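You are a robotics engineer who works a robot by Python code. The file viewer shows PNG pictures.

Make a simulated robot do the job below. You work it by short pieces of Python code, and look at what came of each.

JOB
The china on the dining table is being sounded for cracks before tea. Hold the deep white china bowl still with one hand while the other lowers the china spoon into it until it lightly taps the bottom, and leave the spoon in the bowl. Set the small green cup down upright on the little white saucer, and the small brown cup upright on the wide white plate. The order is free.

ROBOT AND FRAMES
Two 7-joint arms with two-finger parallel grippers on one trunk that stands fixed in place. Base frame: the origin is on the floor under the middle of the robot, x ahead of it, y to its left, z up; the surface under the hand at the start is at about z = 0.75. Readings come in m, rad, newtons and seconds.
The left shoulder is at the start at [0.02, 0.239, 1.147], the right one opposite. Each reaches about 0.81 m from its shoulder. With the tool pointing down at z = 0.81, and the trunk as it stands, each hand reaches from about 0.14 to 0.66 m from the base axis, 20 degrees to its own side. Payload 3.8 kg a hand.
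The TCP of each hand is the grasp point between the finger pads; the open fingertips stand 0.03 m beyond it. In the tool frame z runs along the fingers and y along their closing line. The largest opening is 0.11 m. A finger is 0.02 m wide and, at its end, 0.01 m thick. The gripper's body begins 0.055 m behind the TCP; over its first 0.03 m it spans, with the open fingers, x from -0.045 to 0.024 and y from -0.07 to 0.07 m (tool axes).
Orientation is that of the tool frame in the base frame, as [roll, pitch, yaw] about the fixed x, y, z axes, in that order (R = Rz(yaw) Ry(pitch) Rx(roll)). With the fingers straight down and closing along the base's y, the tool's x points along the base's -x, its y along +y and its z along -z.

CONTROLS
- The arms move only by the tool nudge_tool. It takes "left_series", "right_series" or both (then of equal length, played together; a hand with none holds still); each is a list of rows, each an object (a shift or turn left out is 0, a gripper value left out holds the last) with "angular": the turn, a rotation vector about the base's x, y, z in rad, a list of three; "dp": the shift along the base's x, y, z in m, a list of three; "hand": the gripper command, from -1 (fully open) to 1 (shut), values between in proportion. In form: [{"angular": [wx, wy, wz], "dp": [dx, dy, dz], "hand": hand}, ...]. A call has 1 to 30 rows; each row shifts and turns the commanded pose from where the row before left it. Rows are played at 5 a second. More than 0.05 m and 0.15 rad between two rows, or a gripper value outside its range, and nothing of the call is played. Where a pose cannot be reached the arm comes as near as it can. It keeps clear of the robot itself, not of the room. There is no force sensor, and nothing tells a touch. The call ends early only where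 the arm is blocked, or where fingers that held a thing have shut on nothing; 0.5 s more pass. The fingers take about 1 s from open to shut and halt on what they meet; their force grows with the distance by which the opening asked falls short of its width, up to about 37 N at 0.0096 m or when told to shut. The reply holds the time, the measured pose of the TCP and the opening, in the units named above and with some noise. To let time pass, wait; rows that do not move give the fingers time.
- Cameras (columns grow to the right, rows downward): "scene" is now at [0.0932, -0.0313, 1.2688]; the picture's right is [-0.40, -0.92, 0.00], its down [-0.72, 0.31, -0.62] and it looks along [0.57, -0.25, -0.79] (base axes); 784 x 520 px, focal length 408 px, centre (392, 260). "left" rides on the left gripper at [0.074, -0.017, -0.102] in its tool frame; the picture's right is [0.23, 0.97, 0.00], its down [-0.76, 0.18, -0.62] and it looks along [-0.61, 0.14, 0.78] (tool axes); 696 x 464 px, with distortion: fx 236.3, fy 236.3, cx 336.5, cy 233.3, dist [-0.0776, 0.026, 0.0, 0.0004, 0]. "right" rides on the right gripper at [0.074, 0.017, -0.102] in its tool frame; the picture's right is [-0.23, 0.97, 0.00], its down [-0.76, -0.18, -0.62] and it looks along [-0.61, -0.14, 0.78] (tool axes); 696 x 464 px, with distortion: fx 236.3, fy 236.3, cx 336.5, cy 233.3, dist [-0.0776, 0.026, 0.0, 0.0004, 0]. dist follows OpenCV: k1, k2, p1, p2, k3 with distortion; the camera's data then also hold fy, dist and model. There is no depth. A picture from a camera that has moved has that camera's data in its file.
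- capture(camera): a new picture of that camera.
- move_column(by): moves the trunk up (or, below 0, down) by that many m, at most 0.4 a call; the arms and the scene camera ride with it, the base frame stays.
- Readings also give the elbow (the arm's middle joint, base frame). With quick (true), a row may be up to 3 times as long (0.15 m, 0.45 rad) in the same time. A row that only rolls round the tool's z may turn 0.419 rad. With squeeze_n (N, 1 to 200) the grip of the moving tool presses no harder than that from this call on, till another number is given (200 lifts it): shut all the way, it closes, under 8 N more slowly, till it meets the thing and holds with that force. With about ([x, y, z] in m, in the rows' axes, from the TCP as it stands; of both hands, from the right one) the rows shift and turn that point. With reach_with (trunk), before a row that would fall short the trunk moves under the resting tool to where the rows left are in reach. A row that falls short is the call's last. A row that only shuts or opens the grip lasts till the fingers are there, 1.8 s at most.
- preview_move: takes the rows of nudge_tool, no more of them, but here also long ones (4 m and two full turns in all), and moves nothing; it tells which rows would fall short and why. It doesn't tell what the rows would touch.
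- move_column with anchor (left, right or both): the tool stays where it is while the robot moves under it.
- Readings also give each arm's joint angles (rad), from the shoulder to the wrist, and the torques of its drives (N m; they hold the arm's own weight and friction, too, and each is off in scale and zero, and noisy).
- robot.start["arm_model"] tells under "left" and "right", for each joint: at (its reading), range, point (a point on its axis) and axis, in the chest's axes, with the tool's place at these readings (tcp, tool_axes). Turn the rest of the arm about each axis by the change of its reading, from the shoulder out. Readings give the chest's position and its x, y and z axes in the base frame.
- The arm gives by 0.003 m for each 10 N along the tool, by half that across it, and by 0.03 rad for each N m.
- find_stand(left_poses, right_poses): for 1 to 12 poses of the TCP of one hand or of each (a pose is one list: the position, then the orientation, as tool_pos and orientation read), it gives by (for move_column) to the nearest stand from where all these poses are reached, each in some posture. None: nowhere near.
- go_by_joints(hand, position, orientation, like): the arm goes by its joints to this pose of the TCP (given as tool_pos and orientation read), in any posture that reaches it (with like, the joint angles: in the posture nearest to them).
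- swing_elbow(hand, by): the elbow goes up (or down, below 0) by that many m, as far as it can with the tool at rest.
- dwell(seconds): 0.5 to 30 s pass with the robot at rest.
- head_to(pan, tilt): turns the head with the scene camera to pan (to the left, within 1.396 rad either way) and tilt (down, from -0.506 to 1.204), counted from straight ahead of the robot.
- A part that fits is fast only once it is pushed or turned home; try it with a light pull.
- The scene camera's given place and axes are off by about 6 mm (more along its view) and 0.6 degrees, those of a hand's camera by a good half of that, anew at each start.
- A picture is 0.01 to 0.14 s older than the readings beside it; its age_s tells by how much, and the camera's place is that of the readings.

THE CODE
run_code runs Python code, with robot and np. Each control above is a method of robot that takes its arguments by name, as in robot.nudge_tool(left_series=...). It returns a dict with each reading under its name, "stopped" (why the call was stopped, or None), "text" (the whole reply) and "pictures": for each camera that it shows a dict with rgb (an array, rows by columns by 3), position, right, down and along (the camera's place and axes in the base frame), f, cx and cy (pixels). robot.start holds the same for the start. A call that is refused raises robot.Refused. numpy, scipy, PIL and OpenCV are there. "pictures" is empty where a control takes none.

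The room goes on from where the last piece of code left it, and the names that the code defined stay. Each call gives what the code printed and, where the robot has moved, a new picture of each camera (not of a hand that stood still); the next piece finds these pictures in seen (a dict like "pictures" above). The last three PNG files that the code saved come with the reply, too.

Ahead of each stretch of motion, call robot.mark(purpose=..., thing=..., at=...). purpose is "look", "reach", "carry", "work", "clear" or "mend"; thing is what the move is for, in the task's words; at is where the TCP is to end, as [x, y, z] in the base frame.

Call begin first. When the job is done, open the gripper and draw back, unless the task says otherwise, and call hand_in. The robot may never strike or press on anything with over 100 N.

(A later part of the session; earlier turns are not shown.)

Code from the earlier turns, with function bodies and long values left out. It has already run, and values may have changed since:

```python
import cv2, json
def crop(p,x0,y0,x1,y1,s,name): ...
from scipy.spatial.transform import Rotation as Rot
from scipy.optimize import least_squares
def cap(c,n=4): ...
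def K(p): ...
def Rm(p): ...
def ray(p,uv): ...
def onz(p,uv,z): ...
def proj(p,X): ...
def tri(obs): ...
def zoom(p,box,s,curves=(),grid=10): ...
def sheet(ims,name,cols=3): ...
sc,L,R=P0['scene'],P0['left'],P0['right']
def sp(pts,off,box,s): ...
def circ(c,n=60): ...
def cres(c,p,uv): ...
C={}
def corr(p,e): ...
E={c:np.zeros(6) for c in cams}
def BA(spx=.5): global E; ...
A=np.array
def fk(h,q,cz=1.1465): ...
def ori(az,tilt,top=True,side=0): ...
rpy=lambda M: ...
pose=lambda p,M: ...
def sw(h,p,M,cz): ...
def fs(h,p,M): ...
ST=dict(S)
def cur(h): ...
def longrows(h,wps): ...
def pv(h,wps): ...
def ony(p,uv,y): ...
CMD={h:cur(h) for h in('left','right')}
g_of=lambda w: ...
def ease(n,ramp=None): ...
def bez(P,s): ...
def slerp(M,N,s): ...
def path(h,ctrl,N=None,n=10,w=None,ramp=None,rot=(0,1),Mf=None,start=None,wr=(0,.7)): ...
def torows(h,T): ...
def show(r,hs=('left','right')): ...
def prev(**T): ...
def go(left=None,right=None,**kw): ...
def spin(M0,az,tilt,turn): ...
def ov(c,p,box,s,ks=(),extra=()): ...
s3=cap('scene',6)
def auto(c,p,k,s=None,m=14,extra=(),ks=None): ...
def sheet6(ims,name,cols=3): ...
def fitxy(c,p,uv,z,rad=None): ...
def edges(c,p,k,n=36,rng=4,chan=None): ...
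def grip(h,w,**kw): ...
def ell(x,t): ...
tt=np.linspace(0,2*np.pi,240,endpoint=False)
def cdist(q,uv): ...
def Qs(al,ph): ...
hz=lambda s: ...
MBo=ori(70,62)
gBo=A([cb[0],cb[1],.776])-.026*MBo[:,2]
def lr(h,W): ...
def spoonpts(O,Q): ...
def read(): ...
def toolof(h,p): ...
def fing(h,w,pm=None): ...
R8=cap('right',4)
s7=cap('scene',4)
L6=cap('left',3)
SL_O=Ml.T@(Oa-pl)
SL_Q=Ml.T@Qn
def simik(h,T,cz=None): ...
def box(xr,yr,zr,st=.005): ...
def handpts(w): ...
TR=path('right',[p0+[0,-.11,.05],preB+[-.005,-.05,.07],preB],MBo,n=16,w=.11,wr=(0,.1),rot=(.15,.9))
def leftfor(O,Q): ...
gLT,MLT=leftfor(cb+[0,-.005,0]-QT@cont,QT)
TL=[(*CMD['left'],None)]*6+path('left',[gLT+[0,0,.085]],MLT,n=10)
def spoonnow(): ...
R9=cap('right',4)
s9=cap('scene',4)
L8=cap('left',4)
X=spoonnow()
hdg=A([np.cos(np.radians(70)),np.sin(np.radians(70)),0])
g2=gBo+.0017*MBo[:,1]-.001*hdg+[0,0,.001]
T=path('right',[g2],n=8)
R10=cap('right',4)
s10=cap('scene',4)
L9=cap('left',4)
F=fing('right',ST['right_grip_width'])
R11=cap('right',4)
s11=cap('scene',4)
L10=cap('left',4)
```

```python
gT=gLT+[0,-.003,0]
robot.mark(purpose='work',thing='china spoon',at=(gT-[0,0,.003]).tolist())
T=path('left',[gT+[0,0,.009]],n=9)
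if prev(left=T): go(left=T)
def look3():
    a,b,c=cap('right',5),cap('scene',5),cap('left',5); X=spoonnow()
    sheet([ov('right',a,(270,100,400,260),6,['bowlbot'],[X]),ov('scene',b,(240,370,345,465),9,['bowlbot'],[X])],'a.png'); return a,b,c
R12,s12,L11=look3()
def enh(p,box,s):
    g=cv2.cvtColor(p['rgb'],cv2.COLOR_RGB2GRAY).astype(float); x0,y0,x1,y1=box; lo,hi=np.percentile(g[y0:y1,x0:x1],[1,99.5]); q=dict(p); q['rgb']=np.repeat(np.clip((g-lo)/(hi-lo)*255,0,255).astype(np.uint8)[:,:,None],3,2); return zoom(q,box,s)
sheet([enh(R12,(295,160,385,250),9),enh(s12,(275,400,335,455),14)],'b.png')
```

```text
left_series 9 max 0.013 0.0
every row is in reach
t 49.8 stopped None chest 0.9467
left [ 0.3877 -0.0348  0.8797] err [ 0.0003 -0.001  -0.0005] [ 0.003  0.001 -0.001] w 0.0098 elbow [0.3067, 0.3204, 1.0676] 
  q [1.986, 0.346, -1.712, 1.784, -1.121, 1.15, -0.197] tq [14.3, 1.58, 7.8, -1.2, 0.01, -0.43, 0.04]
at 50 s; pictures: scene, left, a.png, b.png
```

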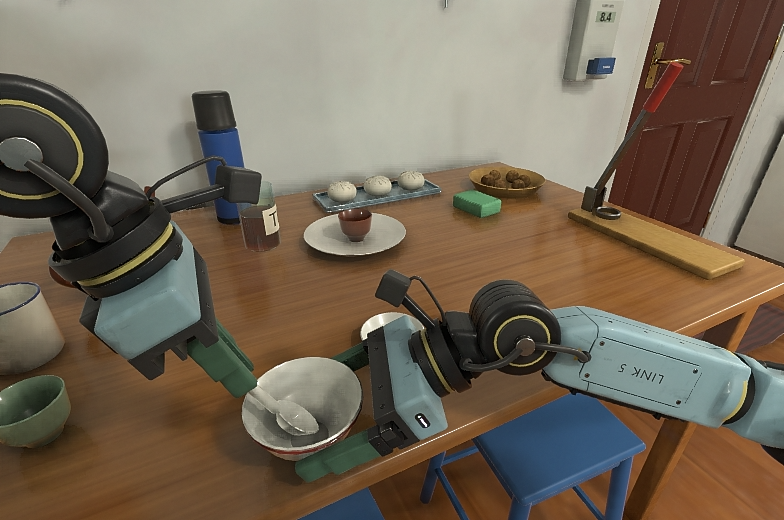

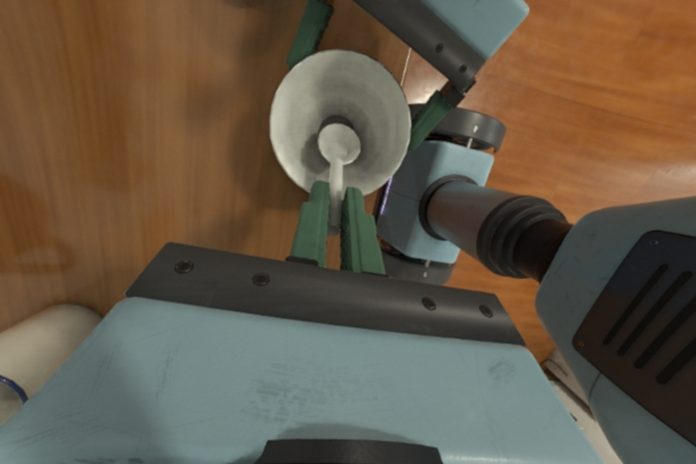

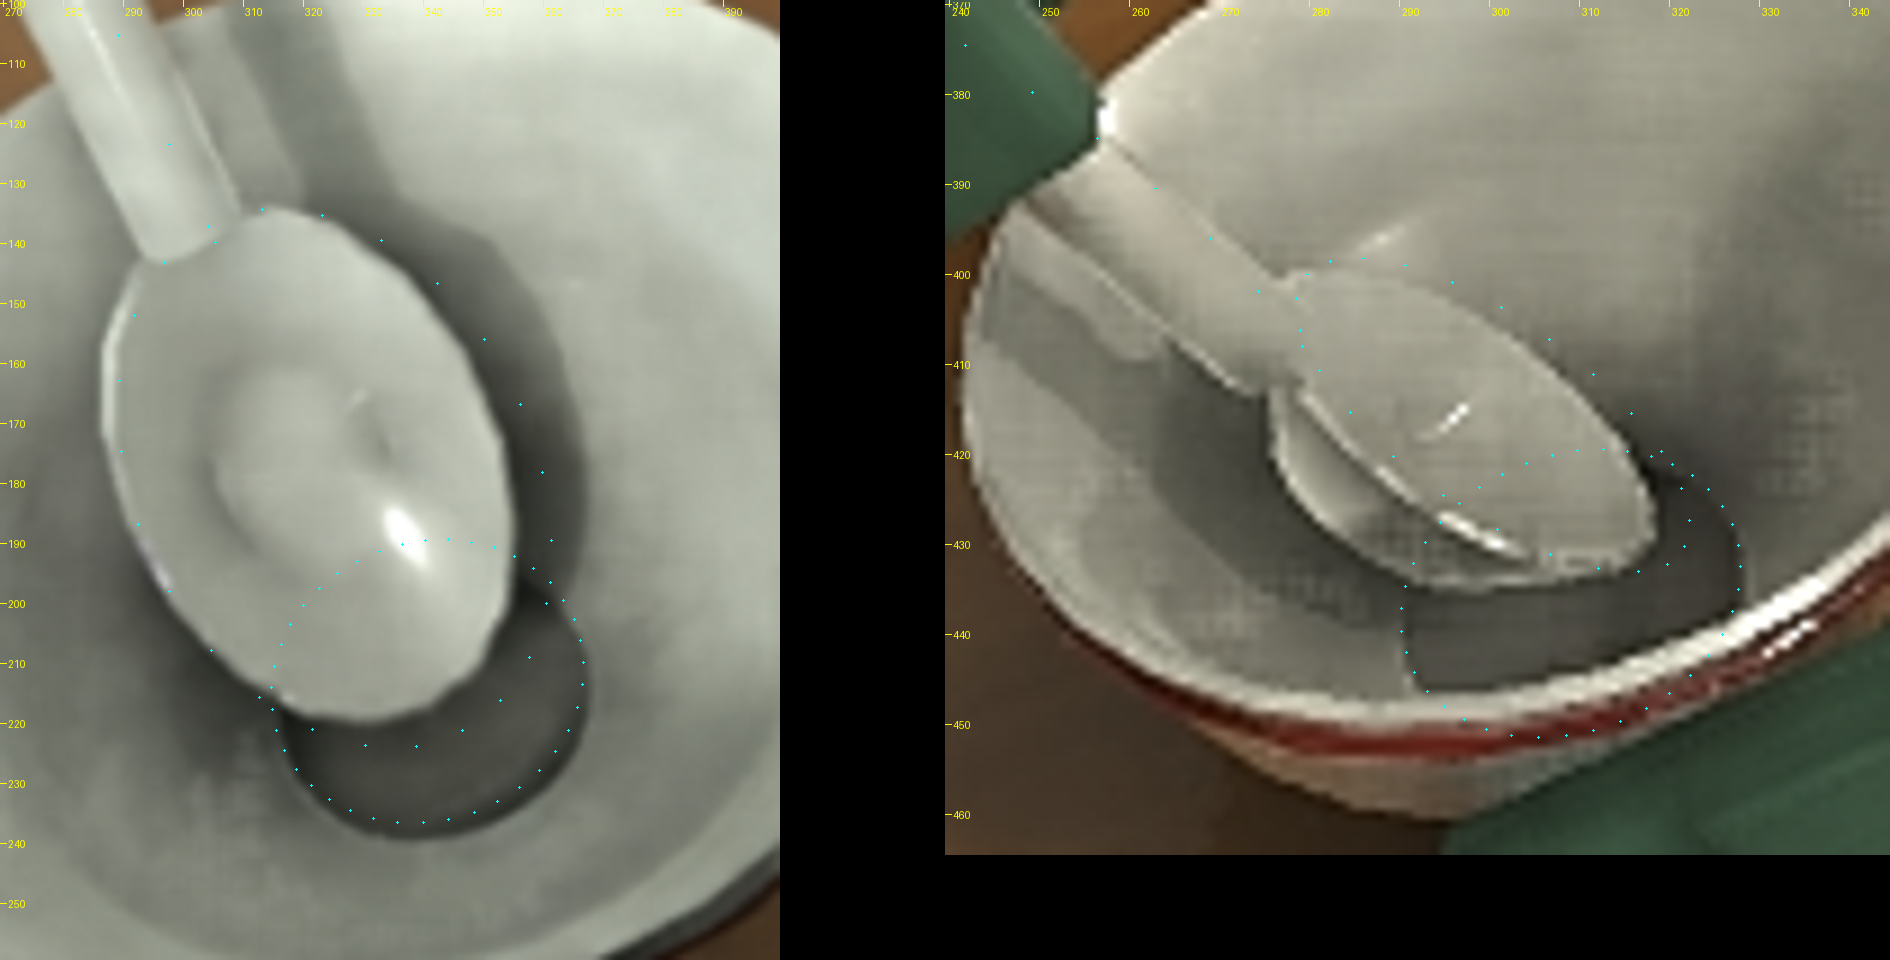

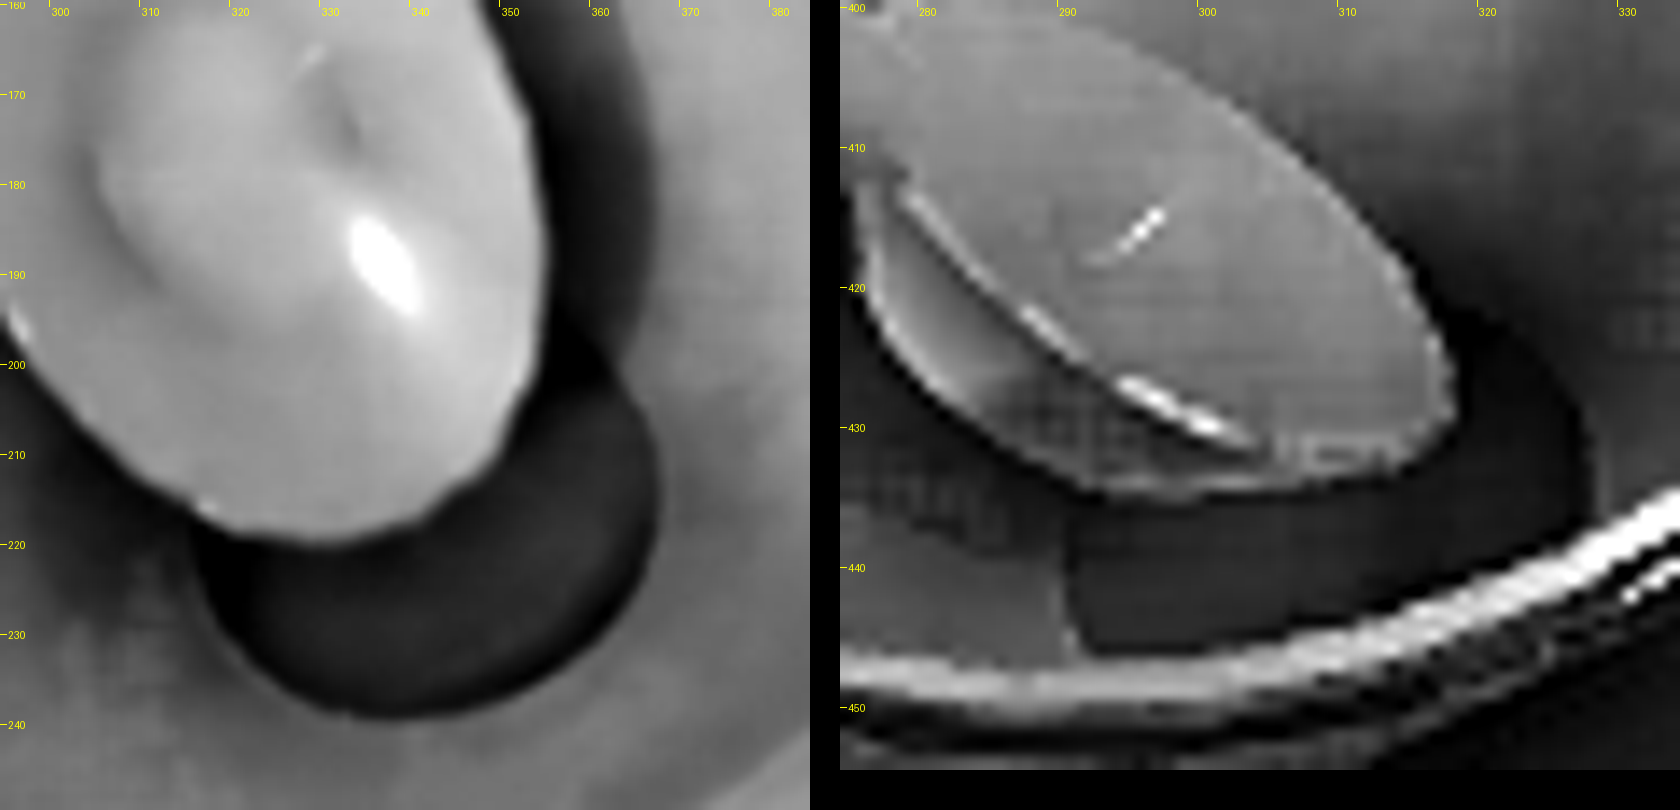

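```python
hd=[('right',R12,sp([(280,206),(350,232),(420,295),(475,375),(505,450),(516,530),(505,615),(470,678),(420,712),(365,722),(300,711),(230,665),(165,590),(115,490),(100,390),(112,310)],(0,0),(270,100),6)),
('scene',s12,np.r_[sp([(1140,55),(1240,115),(1340,195),(1415,280),(1456,380),(1445,435),(1390,472),(1300,470),(1200,440),(1080,375),(980,292),(900,210)],(840,0),(275,400),14),sp([(1330,267),(1400,277)],(945,0),(240,370),9)])]
bt=[('right',R12,sp([(195,550),(230,630),(300,693),(400,720),(500,705),(600,645),(650,565),(661,480),(630,385)],(0,0),(295,160),9)),
('scene',s12,sp([(1480,312),(1545,360),(1585,430),(1595,500),(1064,540),(1068,610),(1085,650)],(840,0),(275,400),14))]
rb=least_squares(lambda c_:np.concatenate([cres(c_,corr(p,E[c]),uv) for c,p,uv in bt]),C['bowlbot'],x_scale=.01); print('bottom',rb.x.round(4),np.sqrt(np.mean(rb.fun**2)))
r=least_squares(lambda x:np.concatenate([cdist(proj(corr(p,E[c]),ell(x,tt)),uv) for c,p,uv in hd]),[.387,-.082,.79,1.57,.87,.028,.019],x_scale=[.01,.01,.01,.3,.3,.01,.01])
print('head',r.x.round(4),np.sqrt(np.mean(r.fun**2)),'tip',ell(r.x,A([np.pi]))[0].round(4),'rel',(ell(r.x,A([np.pi]))[0]-rb.x[:3]).round(4))
```

```text
bottom [ 0.3879 -0.0898  0.7551  0.019 ] 0.3313073636102989
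head [ 0.3859 -0.0817  0.7909  1.5445  0.8494  0.0271  0.0188] 0.43387779436119683 tip [ 0.3854 -0.0996  0.7705] rel [-0.0024 -0.0099  0.0154]
at 50 s; pictures: none, as the robot has not moved
```

```python
T=path('left',[CMD['left'][0]+[.002,0,-.0158]],n=5,ramp=1.5)
go(left=T)
R13,s13,L12=look3()
def shift(pa,pb,box):
    x0,y0,x1,y1=box; g=lambda p:cv2.cvtColor(p['rgb'],cv2.COLOR_RGB2GRAY).astype(np.float32)
    m=cv2.matchTemplate(cv2.resize(g(pb)[y0-20:y1+20,x0-20:x1+20],None,fx=5,fy=5,interpolation=cv2.INTER_CUBIC),cv2.resize(g(pa)[y0:y1,x0:x1],None,fx=5,fy=5,interpolation=cv2.INTER_CUBIC),cv2.TM_CCOEFF_NORMED); return A(cv2.minMaxLoc(m)[3])/5-20
sheet([enh(L11,(305,105,375,175),9),enh(L12,(305,105,375,175),9),enh(s13,(275,400,335,460),10)],'b.png')
print(shift(L11,L12,(322,118,350,130)))
```

```text
t 51.2 stopped None chest 0.9467
left [ 0.3904 -0.0332  0.8645] err [0.001  0.0006 0.0001] [ 0.002 -0.     0.002] w 0.0101 elbow [0.3082, 0.3209, 1.0615] 
  q [1.962, 0.346, -1.73, 1.791, -1.147, 1.126, -0.195] tq [13.15, 0.46, 6.58, -0.86, -0.07, -0.29, 0.07]
[ 0.6 -8.2]
at 51 s; pictures: scene, left, a.png, b.png
```

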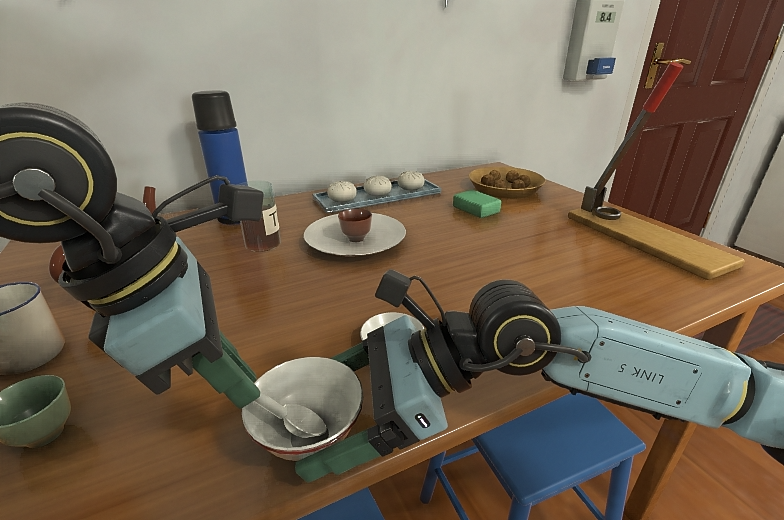

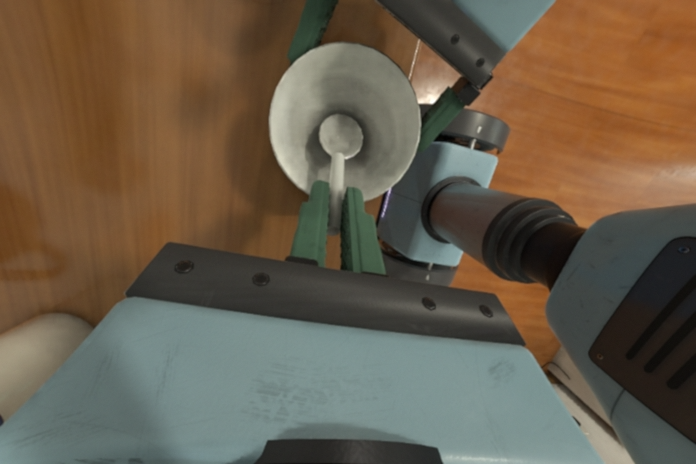

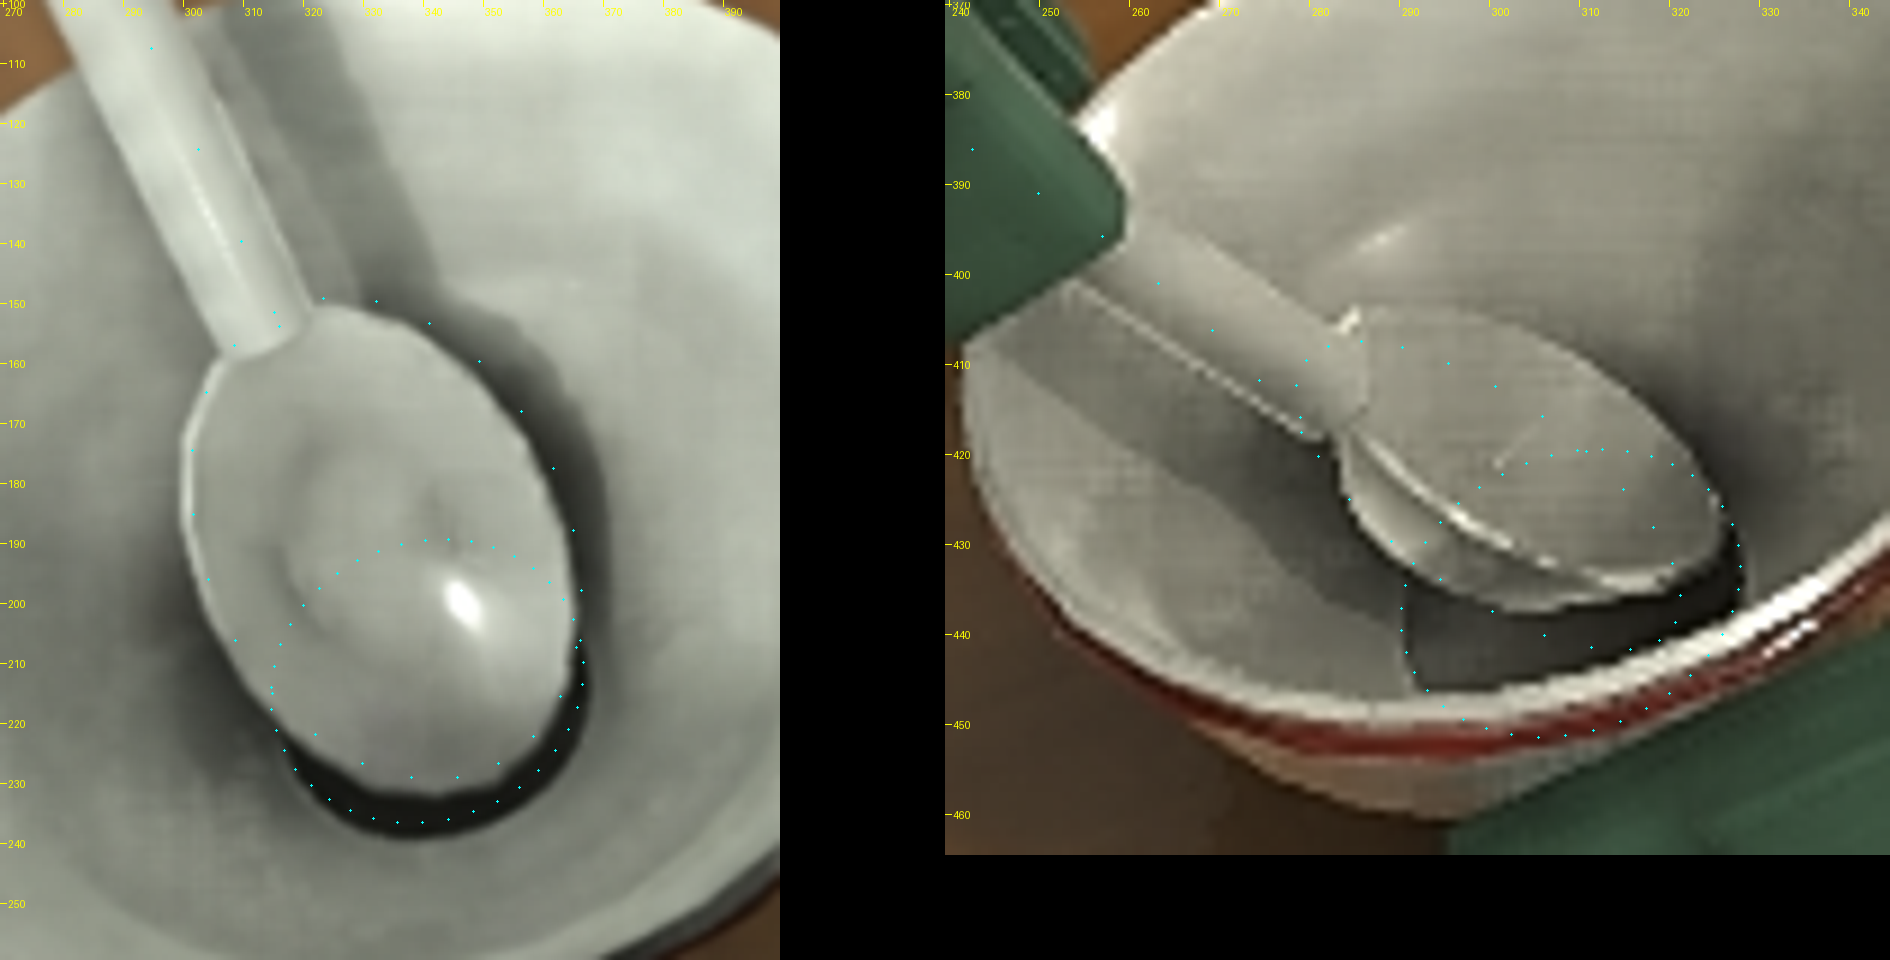

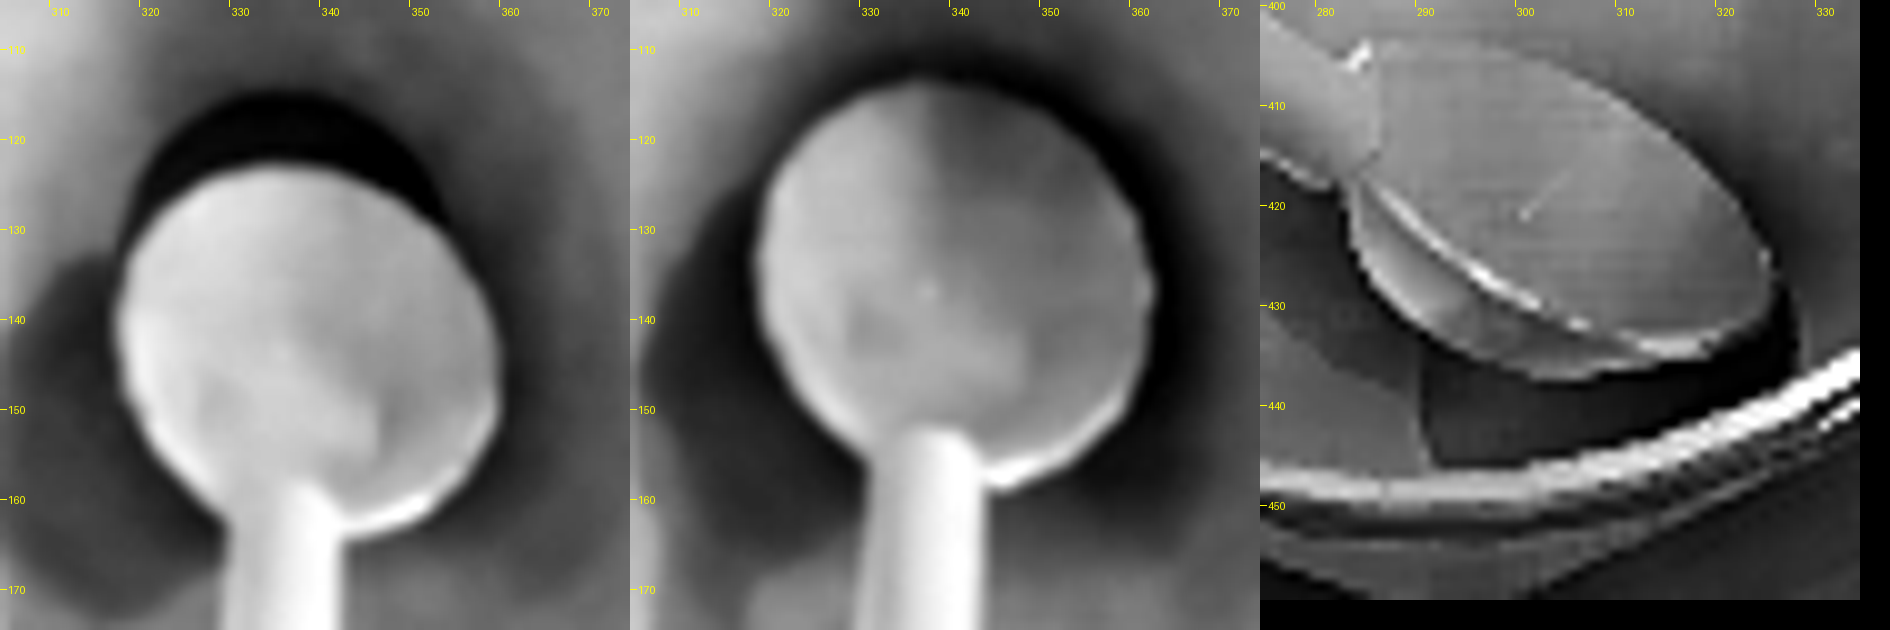

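```python
hd2=[('right',R13,sp([(345,305),(420,328),(480,375),(535,450),(568,550),(574,640),(558,715),(510,775),(440,796),(370,790),(290,735),(215,635),(182,520),(190,410)],(0,0),(270,100),6)),
('scene',s13,sp([(1400,38),(1500,52),(1600,88),(1690,155),(1755,230),(1772,280),(1755,325),(1700,355),(1640,355),(1550,322),(1460,275),(1385,215)],(1260,0),(275,400),10)),
('left',L12,sp([(925,77),(1020,98),(1090,150),(1140,225),(1155,290),(1125,405),(1065,465),(830,425),(775,345),(755,260),(775,170),(850,100)],(630,0),(305,105),9))]
hd1=hd+[('left',L11,sp([(280,161),(360,172),(440,220),(490,300),(500,400),(450,480),(390,527),(190,480),(135,405),(116,320),(140,230),(200,180)],(0,0),(305,105),9))]
def fithead(hd):
    r=least_squares(lambda x:np.concatenate([cdist(proj(corr(p,E[c]),ell(x,tt)),uv) for c,p,uv in hd]),[.387,-.082,.785,1.57,.8,.028,.019],x_scale=[.01,.01,.01,.3,.3,.01,.01])
    print('head',r.x.round(4),np.sqrt(np.mean(r.fun**2)).round(2),'tip',ell(r.x,A([np.pi]))[0].round(4)); return r.x
h1=fithead(hd1); h2=fithead(hd2); h2b=fithead(hd2[:2])
rim=[('right',R11,A([u for u in edges('right',R11,'bowl',rng=6) if u[1]<225 and not(255<u[0]<325 and u[1]<130)])),('scene',s13,A([u for u in edges('scene',s13,'bowl') if u[0]>262 or u[1]>412])),('left',L12,A([u for u in edges('left',L12,'bowl',rng=5) if u[1]<178]))]
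for o in(rim[:2],rim):
    r=least_squares(lambda c_:np.concatenate([cres(c_,corr(p,E[c]),uv) for c,p,uv in o]),C['bowl'],x_scale=.01,loss='soft_l1'); print('rim',r.x.round(4),np.sqrt(np.mean(r.fun**2)))
sheet([enh(R10,(300,175,385,255),8),enh(R9,(305,145,380,215),9),enh(s3,(275,405,345,465),9)],'a.png')
sheet([enh(s11,(250,325,315,385),12),enh(s7,(215,285,285,330),12)],'b.png')
```

```text
head [ 0.3857 -0.0826  0.7915  1.541   0.8203  0.0267  0.0188] 1.08 tip [ 0.3852 -0.1008  0.772 ]
head [ 0.3883 -0.0887  0.7819  1.5364  0.7476  0.0266  0.019 ] 0.93 tip [ 0.3876 -0.1082  0.7638]
head [ 0.3884 -0.0879  0.7813  1.5482  0.772   0.027   0.019 ] 0.47 tip [ 0.388  -0.1073  0.7625]
rim [ 0.388  -0.0898  0.8102  0.0554] 0.842869212961367
rim [ 0.3877 -0.0907  0.8105  0.0555] 1.2143960378841974
at 51 s; pictures: b.png
```

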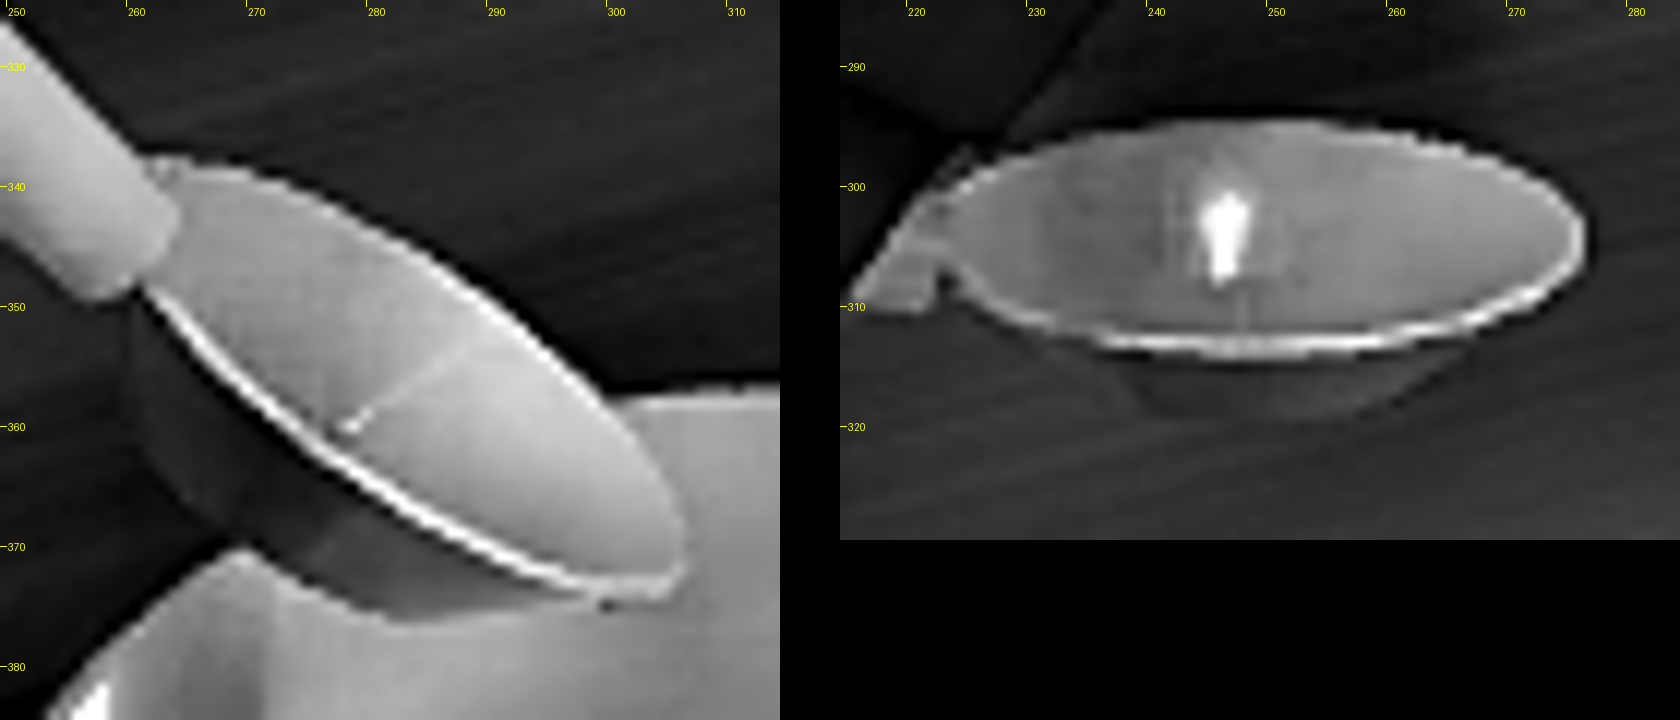

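```python
sheet6([enh(R10,(302,178,377,253),8),enh(R9,(310,148,370,208),10),enh(s3,(280,405,340,465),10),enh(L6,(365,168,415,218),12),enh(sc,(320,296,370,346),12),enh(R13,(305,175,380,250),8)],'c.png')
print('head depth check: table-level estimates'); 
for nm,p,uv in[('green foot R8',R8,None)]: pass
print(ST['left_joint torques'])
```

```text
head depth check: table-level estimates
[13.15, 0.46, 6.58, -0.86, -0.07, -0.29, 0.07]
at 51 s; pictures: c.png
```

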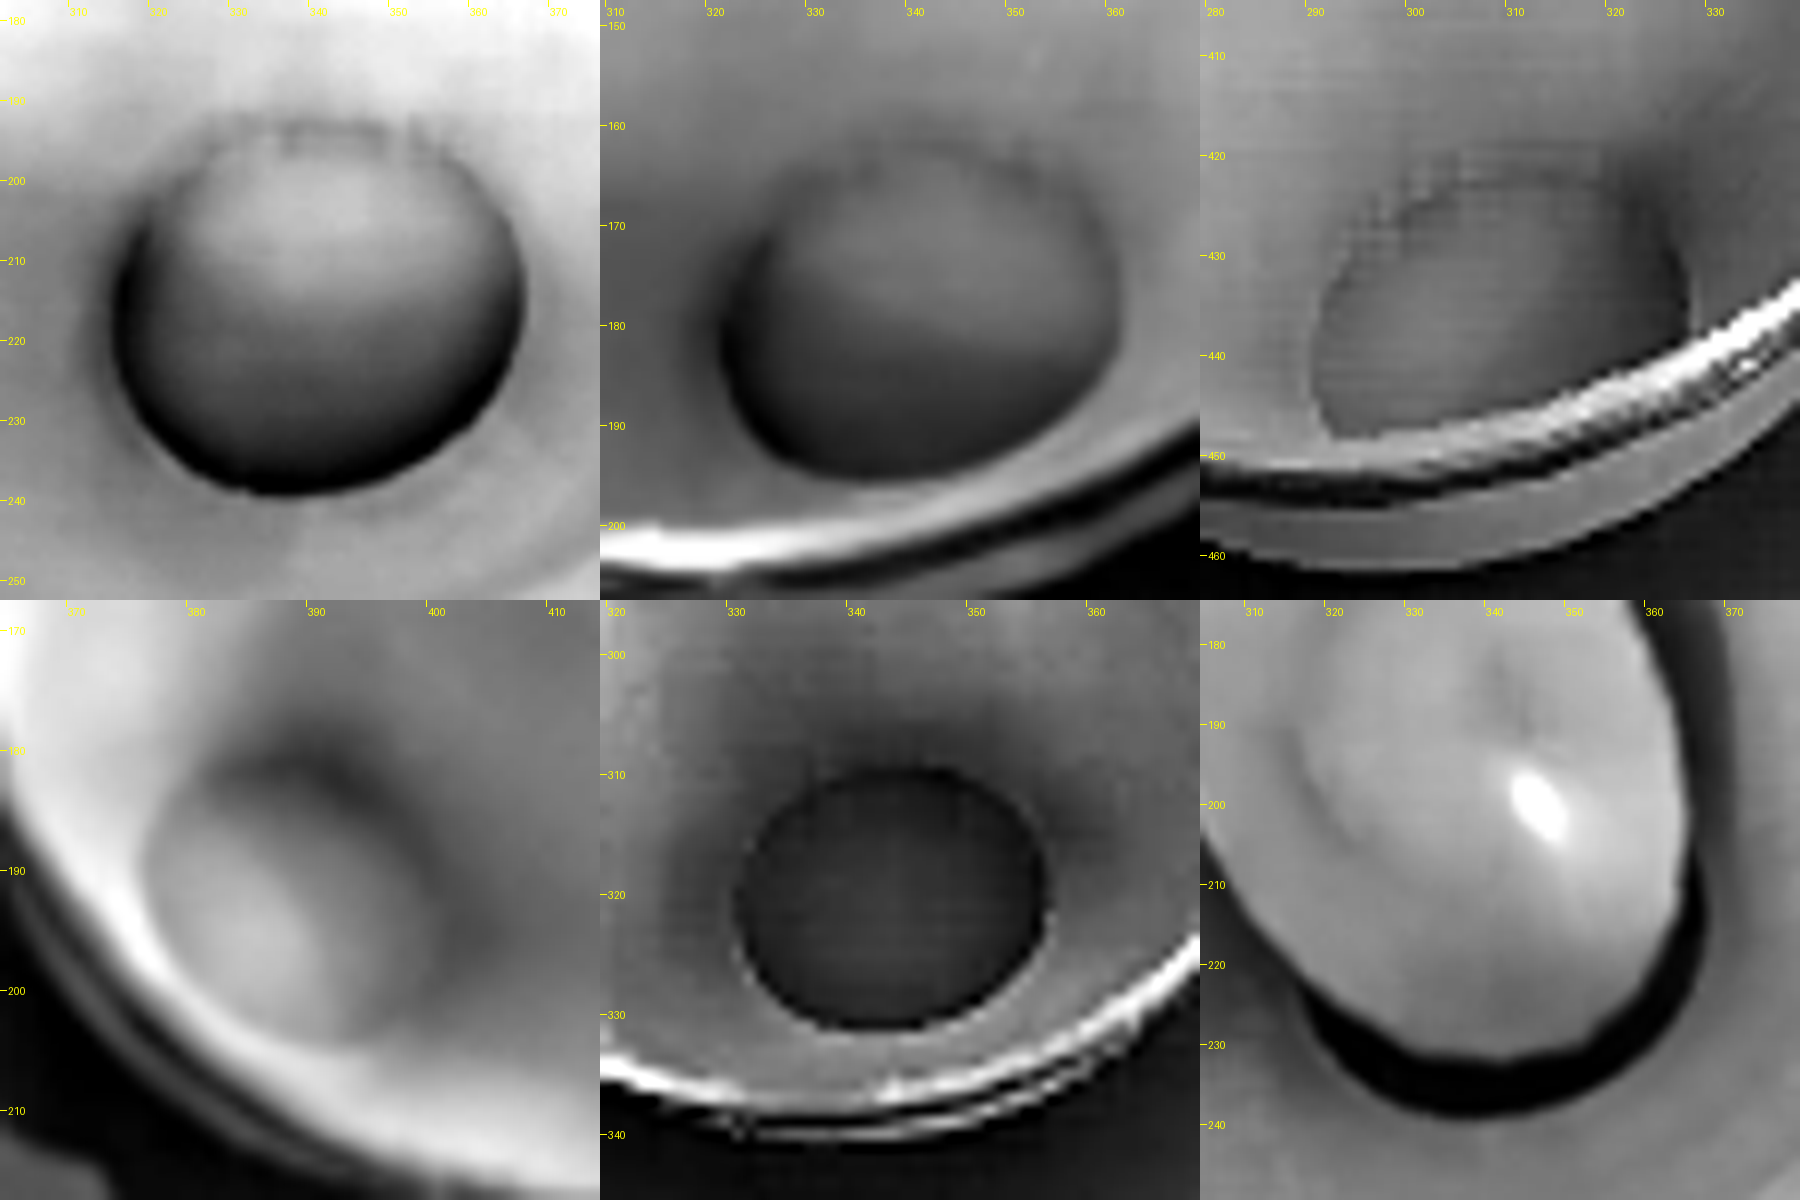

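```python
def about(h,c,rv,dp,n):
    p,M=CMD[h]; c=A(c); out=[]
    for s in ease(n):
        Rr=Rot.from_rotvec(A(rv)*s).as_matrix(); out.append((c+Rr@(p-c)+A(dp)*s,Rr@M,None))
    return out
T=about('left',[.388,-.096,.7575],[-np.radians(10.5),0,0],[0,-.002,0],6); print(T[-1][0])
robot.mark(purpose='carry',thing='china spoon',at=T[-1][0].tolist())
if prev(left=T): go(left=T)
R14,s14,L13=cap('right',5),cap('scene',5),cap('left',5)
sheet([zoom(R14,(230,40,400,260),4),zoom(s14,(215,360,345,470),8)],'a.png')
sheet([enh(L12,(290,95,390,215),6),enh(L13,(290,95,390,215),6),enh(s14,(275,400,335,460),10)],'b.png')
```

```text
[ 0.38941475 -0.01736171  0.85125515]
left_series 6 max 0.005 0.046
every row is in reach
t 52.7 stopped None chest 0.9467
left [ 0.3888 -0.0157  0.8517] err [-0.0006  0.0017  0.0004] [-0.001  0.001  0.003] w 0.0095 elbow [0.3025, 0.3673, 1.0286] 
  q [1.871, 0.499, -1.71, 1.908, -1.201, 0.963, -0.236] tq [13.85, -0.1, 7.8, -0.54, 0.09, -0.55, -0.05]
at 53 s; pictures: scene, left, b.png
```

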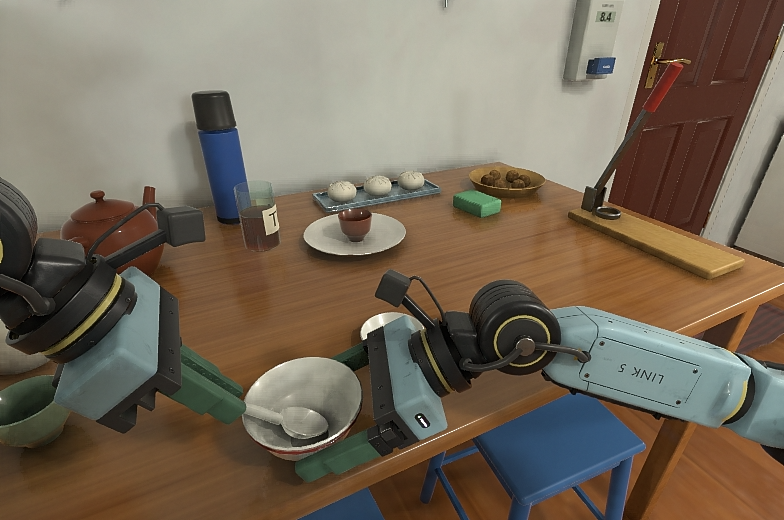

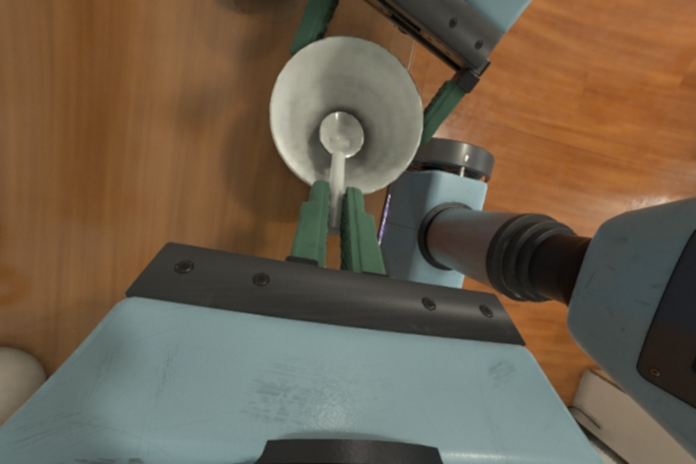

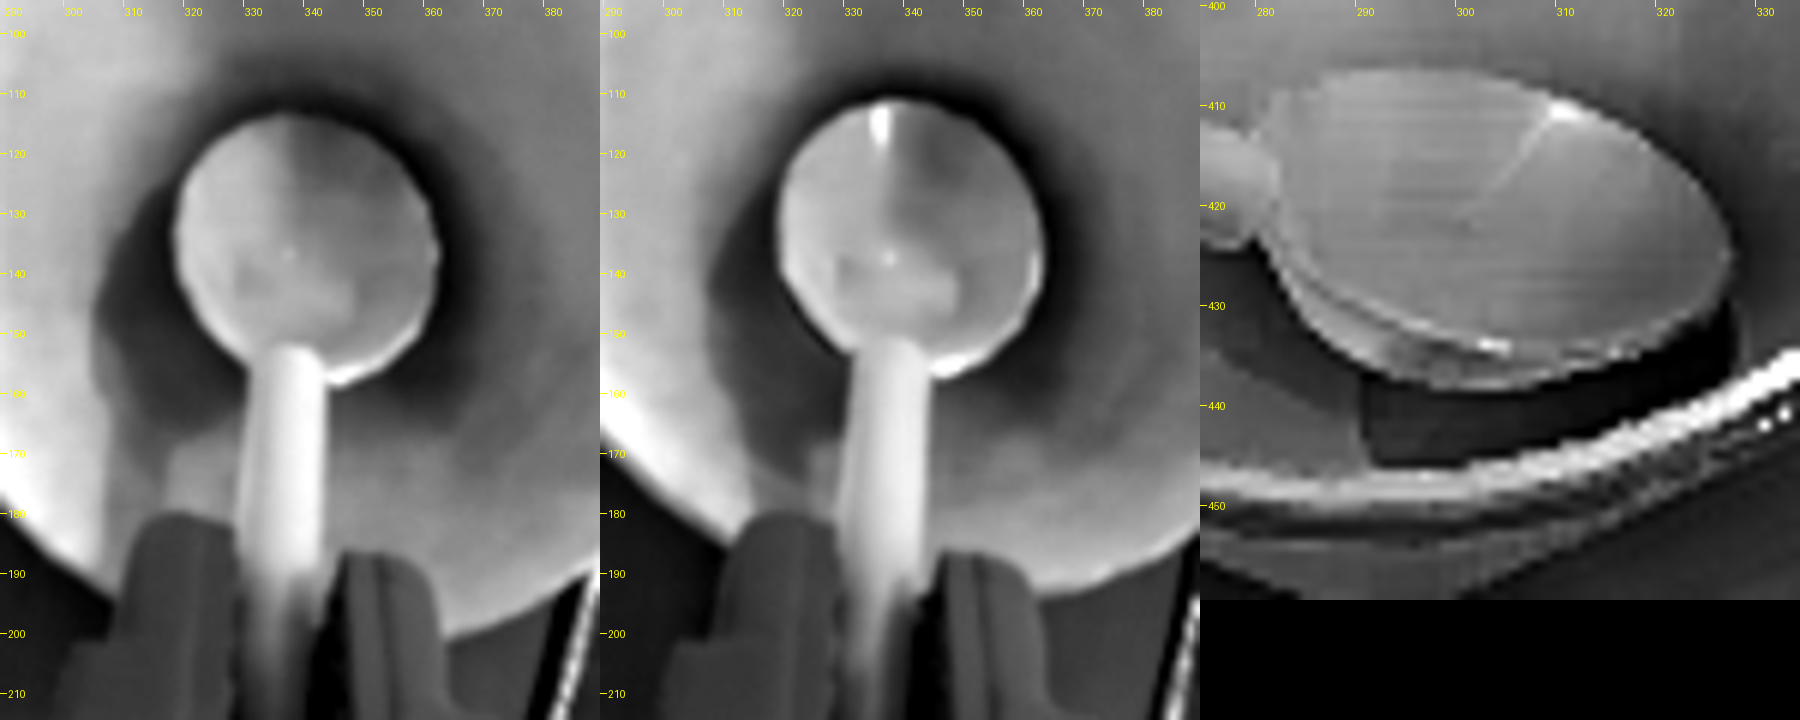

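View /workdir/runs/start0/a.png

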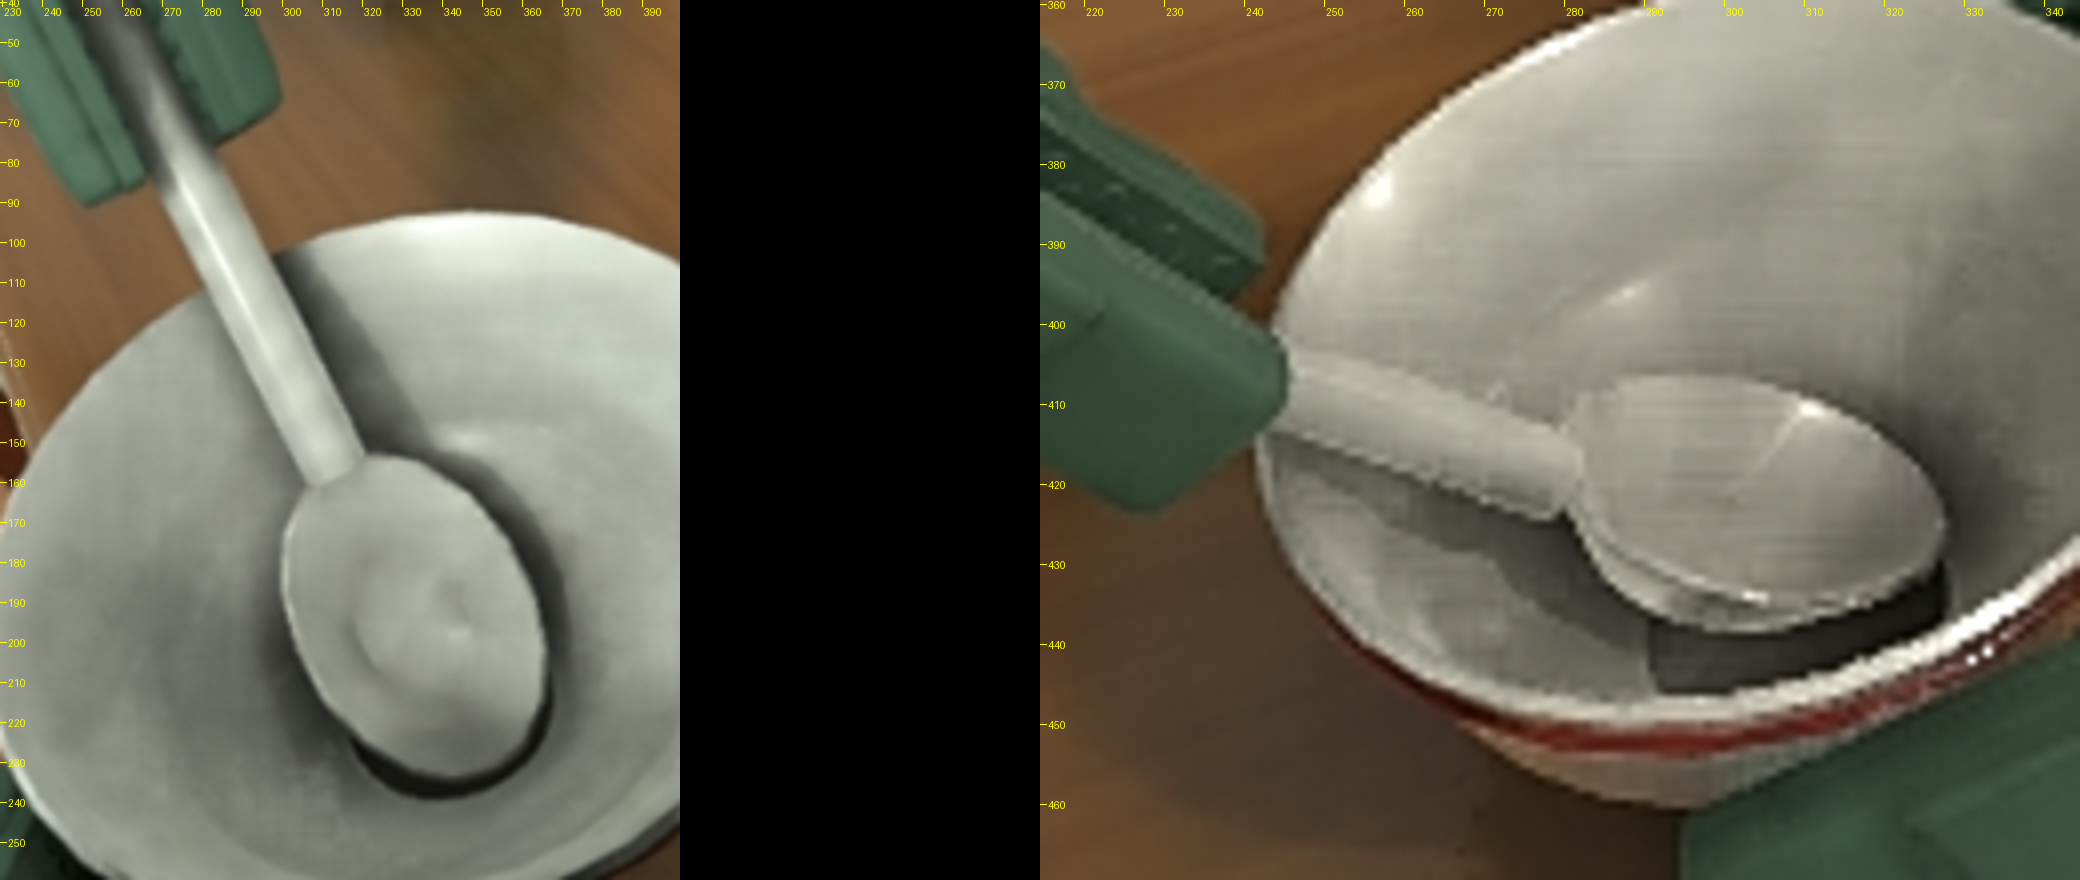

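```python
hd3=[('right',R14,sp([(380,454),(440,478),(490,530),(530,600),(547,680),(535,735),(495,770),(445,778),(390,758),(330,705),(293,635),(281,560),(298,505)],(0,0),(230,40),4)),
('scene',s14,sp([(1330,76),(1420,66),(1520,88),(1620,130),(1700,190),(1732,255),(1710,305),(1640,345),(1550,358),(1450,340),(1370,310),(1305,260)],(1200,0),(275,400),10))]
h3=fithead(hd3)
for h_ in(h2b,h3):
    ph=h_[4]; u_=A([np.cos(ph),np.sin(ph)]); n_=A([-np.sin(ph),np.cos(ph)]); d=A([-.0898+.054,.8102])-h_[1:3]; s_=.0283+d@u_
    print('rim at s',s_.round(4),'gap',(hz(s_)-.002-.0047-(.0135+d@n_)).round(4),'belly front',(h_[1:3]-.013*u_-.0135*n_).round(4))
```

```text
head [ 0.388  -0.0875  0.7798  1.5992  0.5946  0.0269  0.0184] 0.74 tip [ 0.3886 -0.1098  0.7648]
rim at s 0.0858 gap 0.0178 belly front [-0.0878  0.7626]
rim at s 0.0882 gap 0.0066 belly front [-0.0908  0.7614]
at 53 s; pictures: none, as the robot has not moved
```

```python
T=about('left',[.388,-.092,.761],[-np.radians(3.6),0,0],[0,-.001,0],4)
go(left=T)
R15,L14=cap('right',3),cap('left',3)
robot.mark(purpose='clear',thing='china spoon',at=(CMD['left'][0]+[0,.04,.05]).tolist())
grip('left',.04)
R16,s16=cap('right',4),cap('scene',4)
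sheet([zoom(R15,(220,10,400,260),3),zoom(R16,(220,10,400,260),3),zoom(s16,(195,350,345,470),4)],'a.png')
```

```text
t 54.0 stopped None chest 0.9467
left [ 0.3892 -0.0136  0.8468] err [-0.0002 -0.0008  0.0004] [0.002 0.002 0.001] w 0.0095 elbow [0.3029, 0.3813, 1.0188] 
  q [1.836, 0.543, -1.702, 1.936, -1.211, 0.913, -0.26] tq [13.01, -0.04, 7.2, -0.54, 0.0, -0.32, -0.05]
t 54.5 stopped None chest 0.9467
left [ 0.3892 -0.0136  0.8465] err [-0.0002 -0.0008  0.0001] [0.002 0.002 0.001] w 0.0398 elbow [0.3029, 0.3813, 1.0188] 
  q [1.834, 0.545, -1.702, 1.936, -1.211, 0.913, -0.26] tq [14.28, 0.17, 7.87, -0.56, 0.04, -0.51, 0.01]
at 55 s; pictures: scene, left, a.png
```

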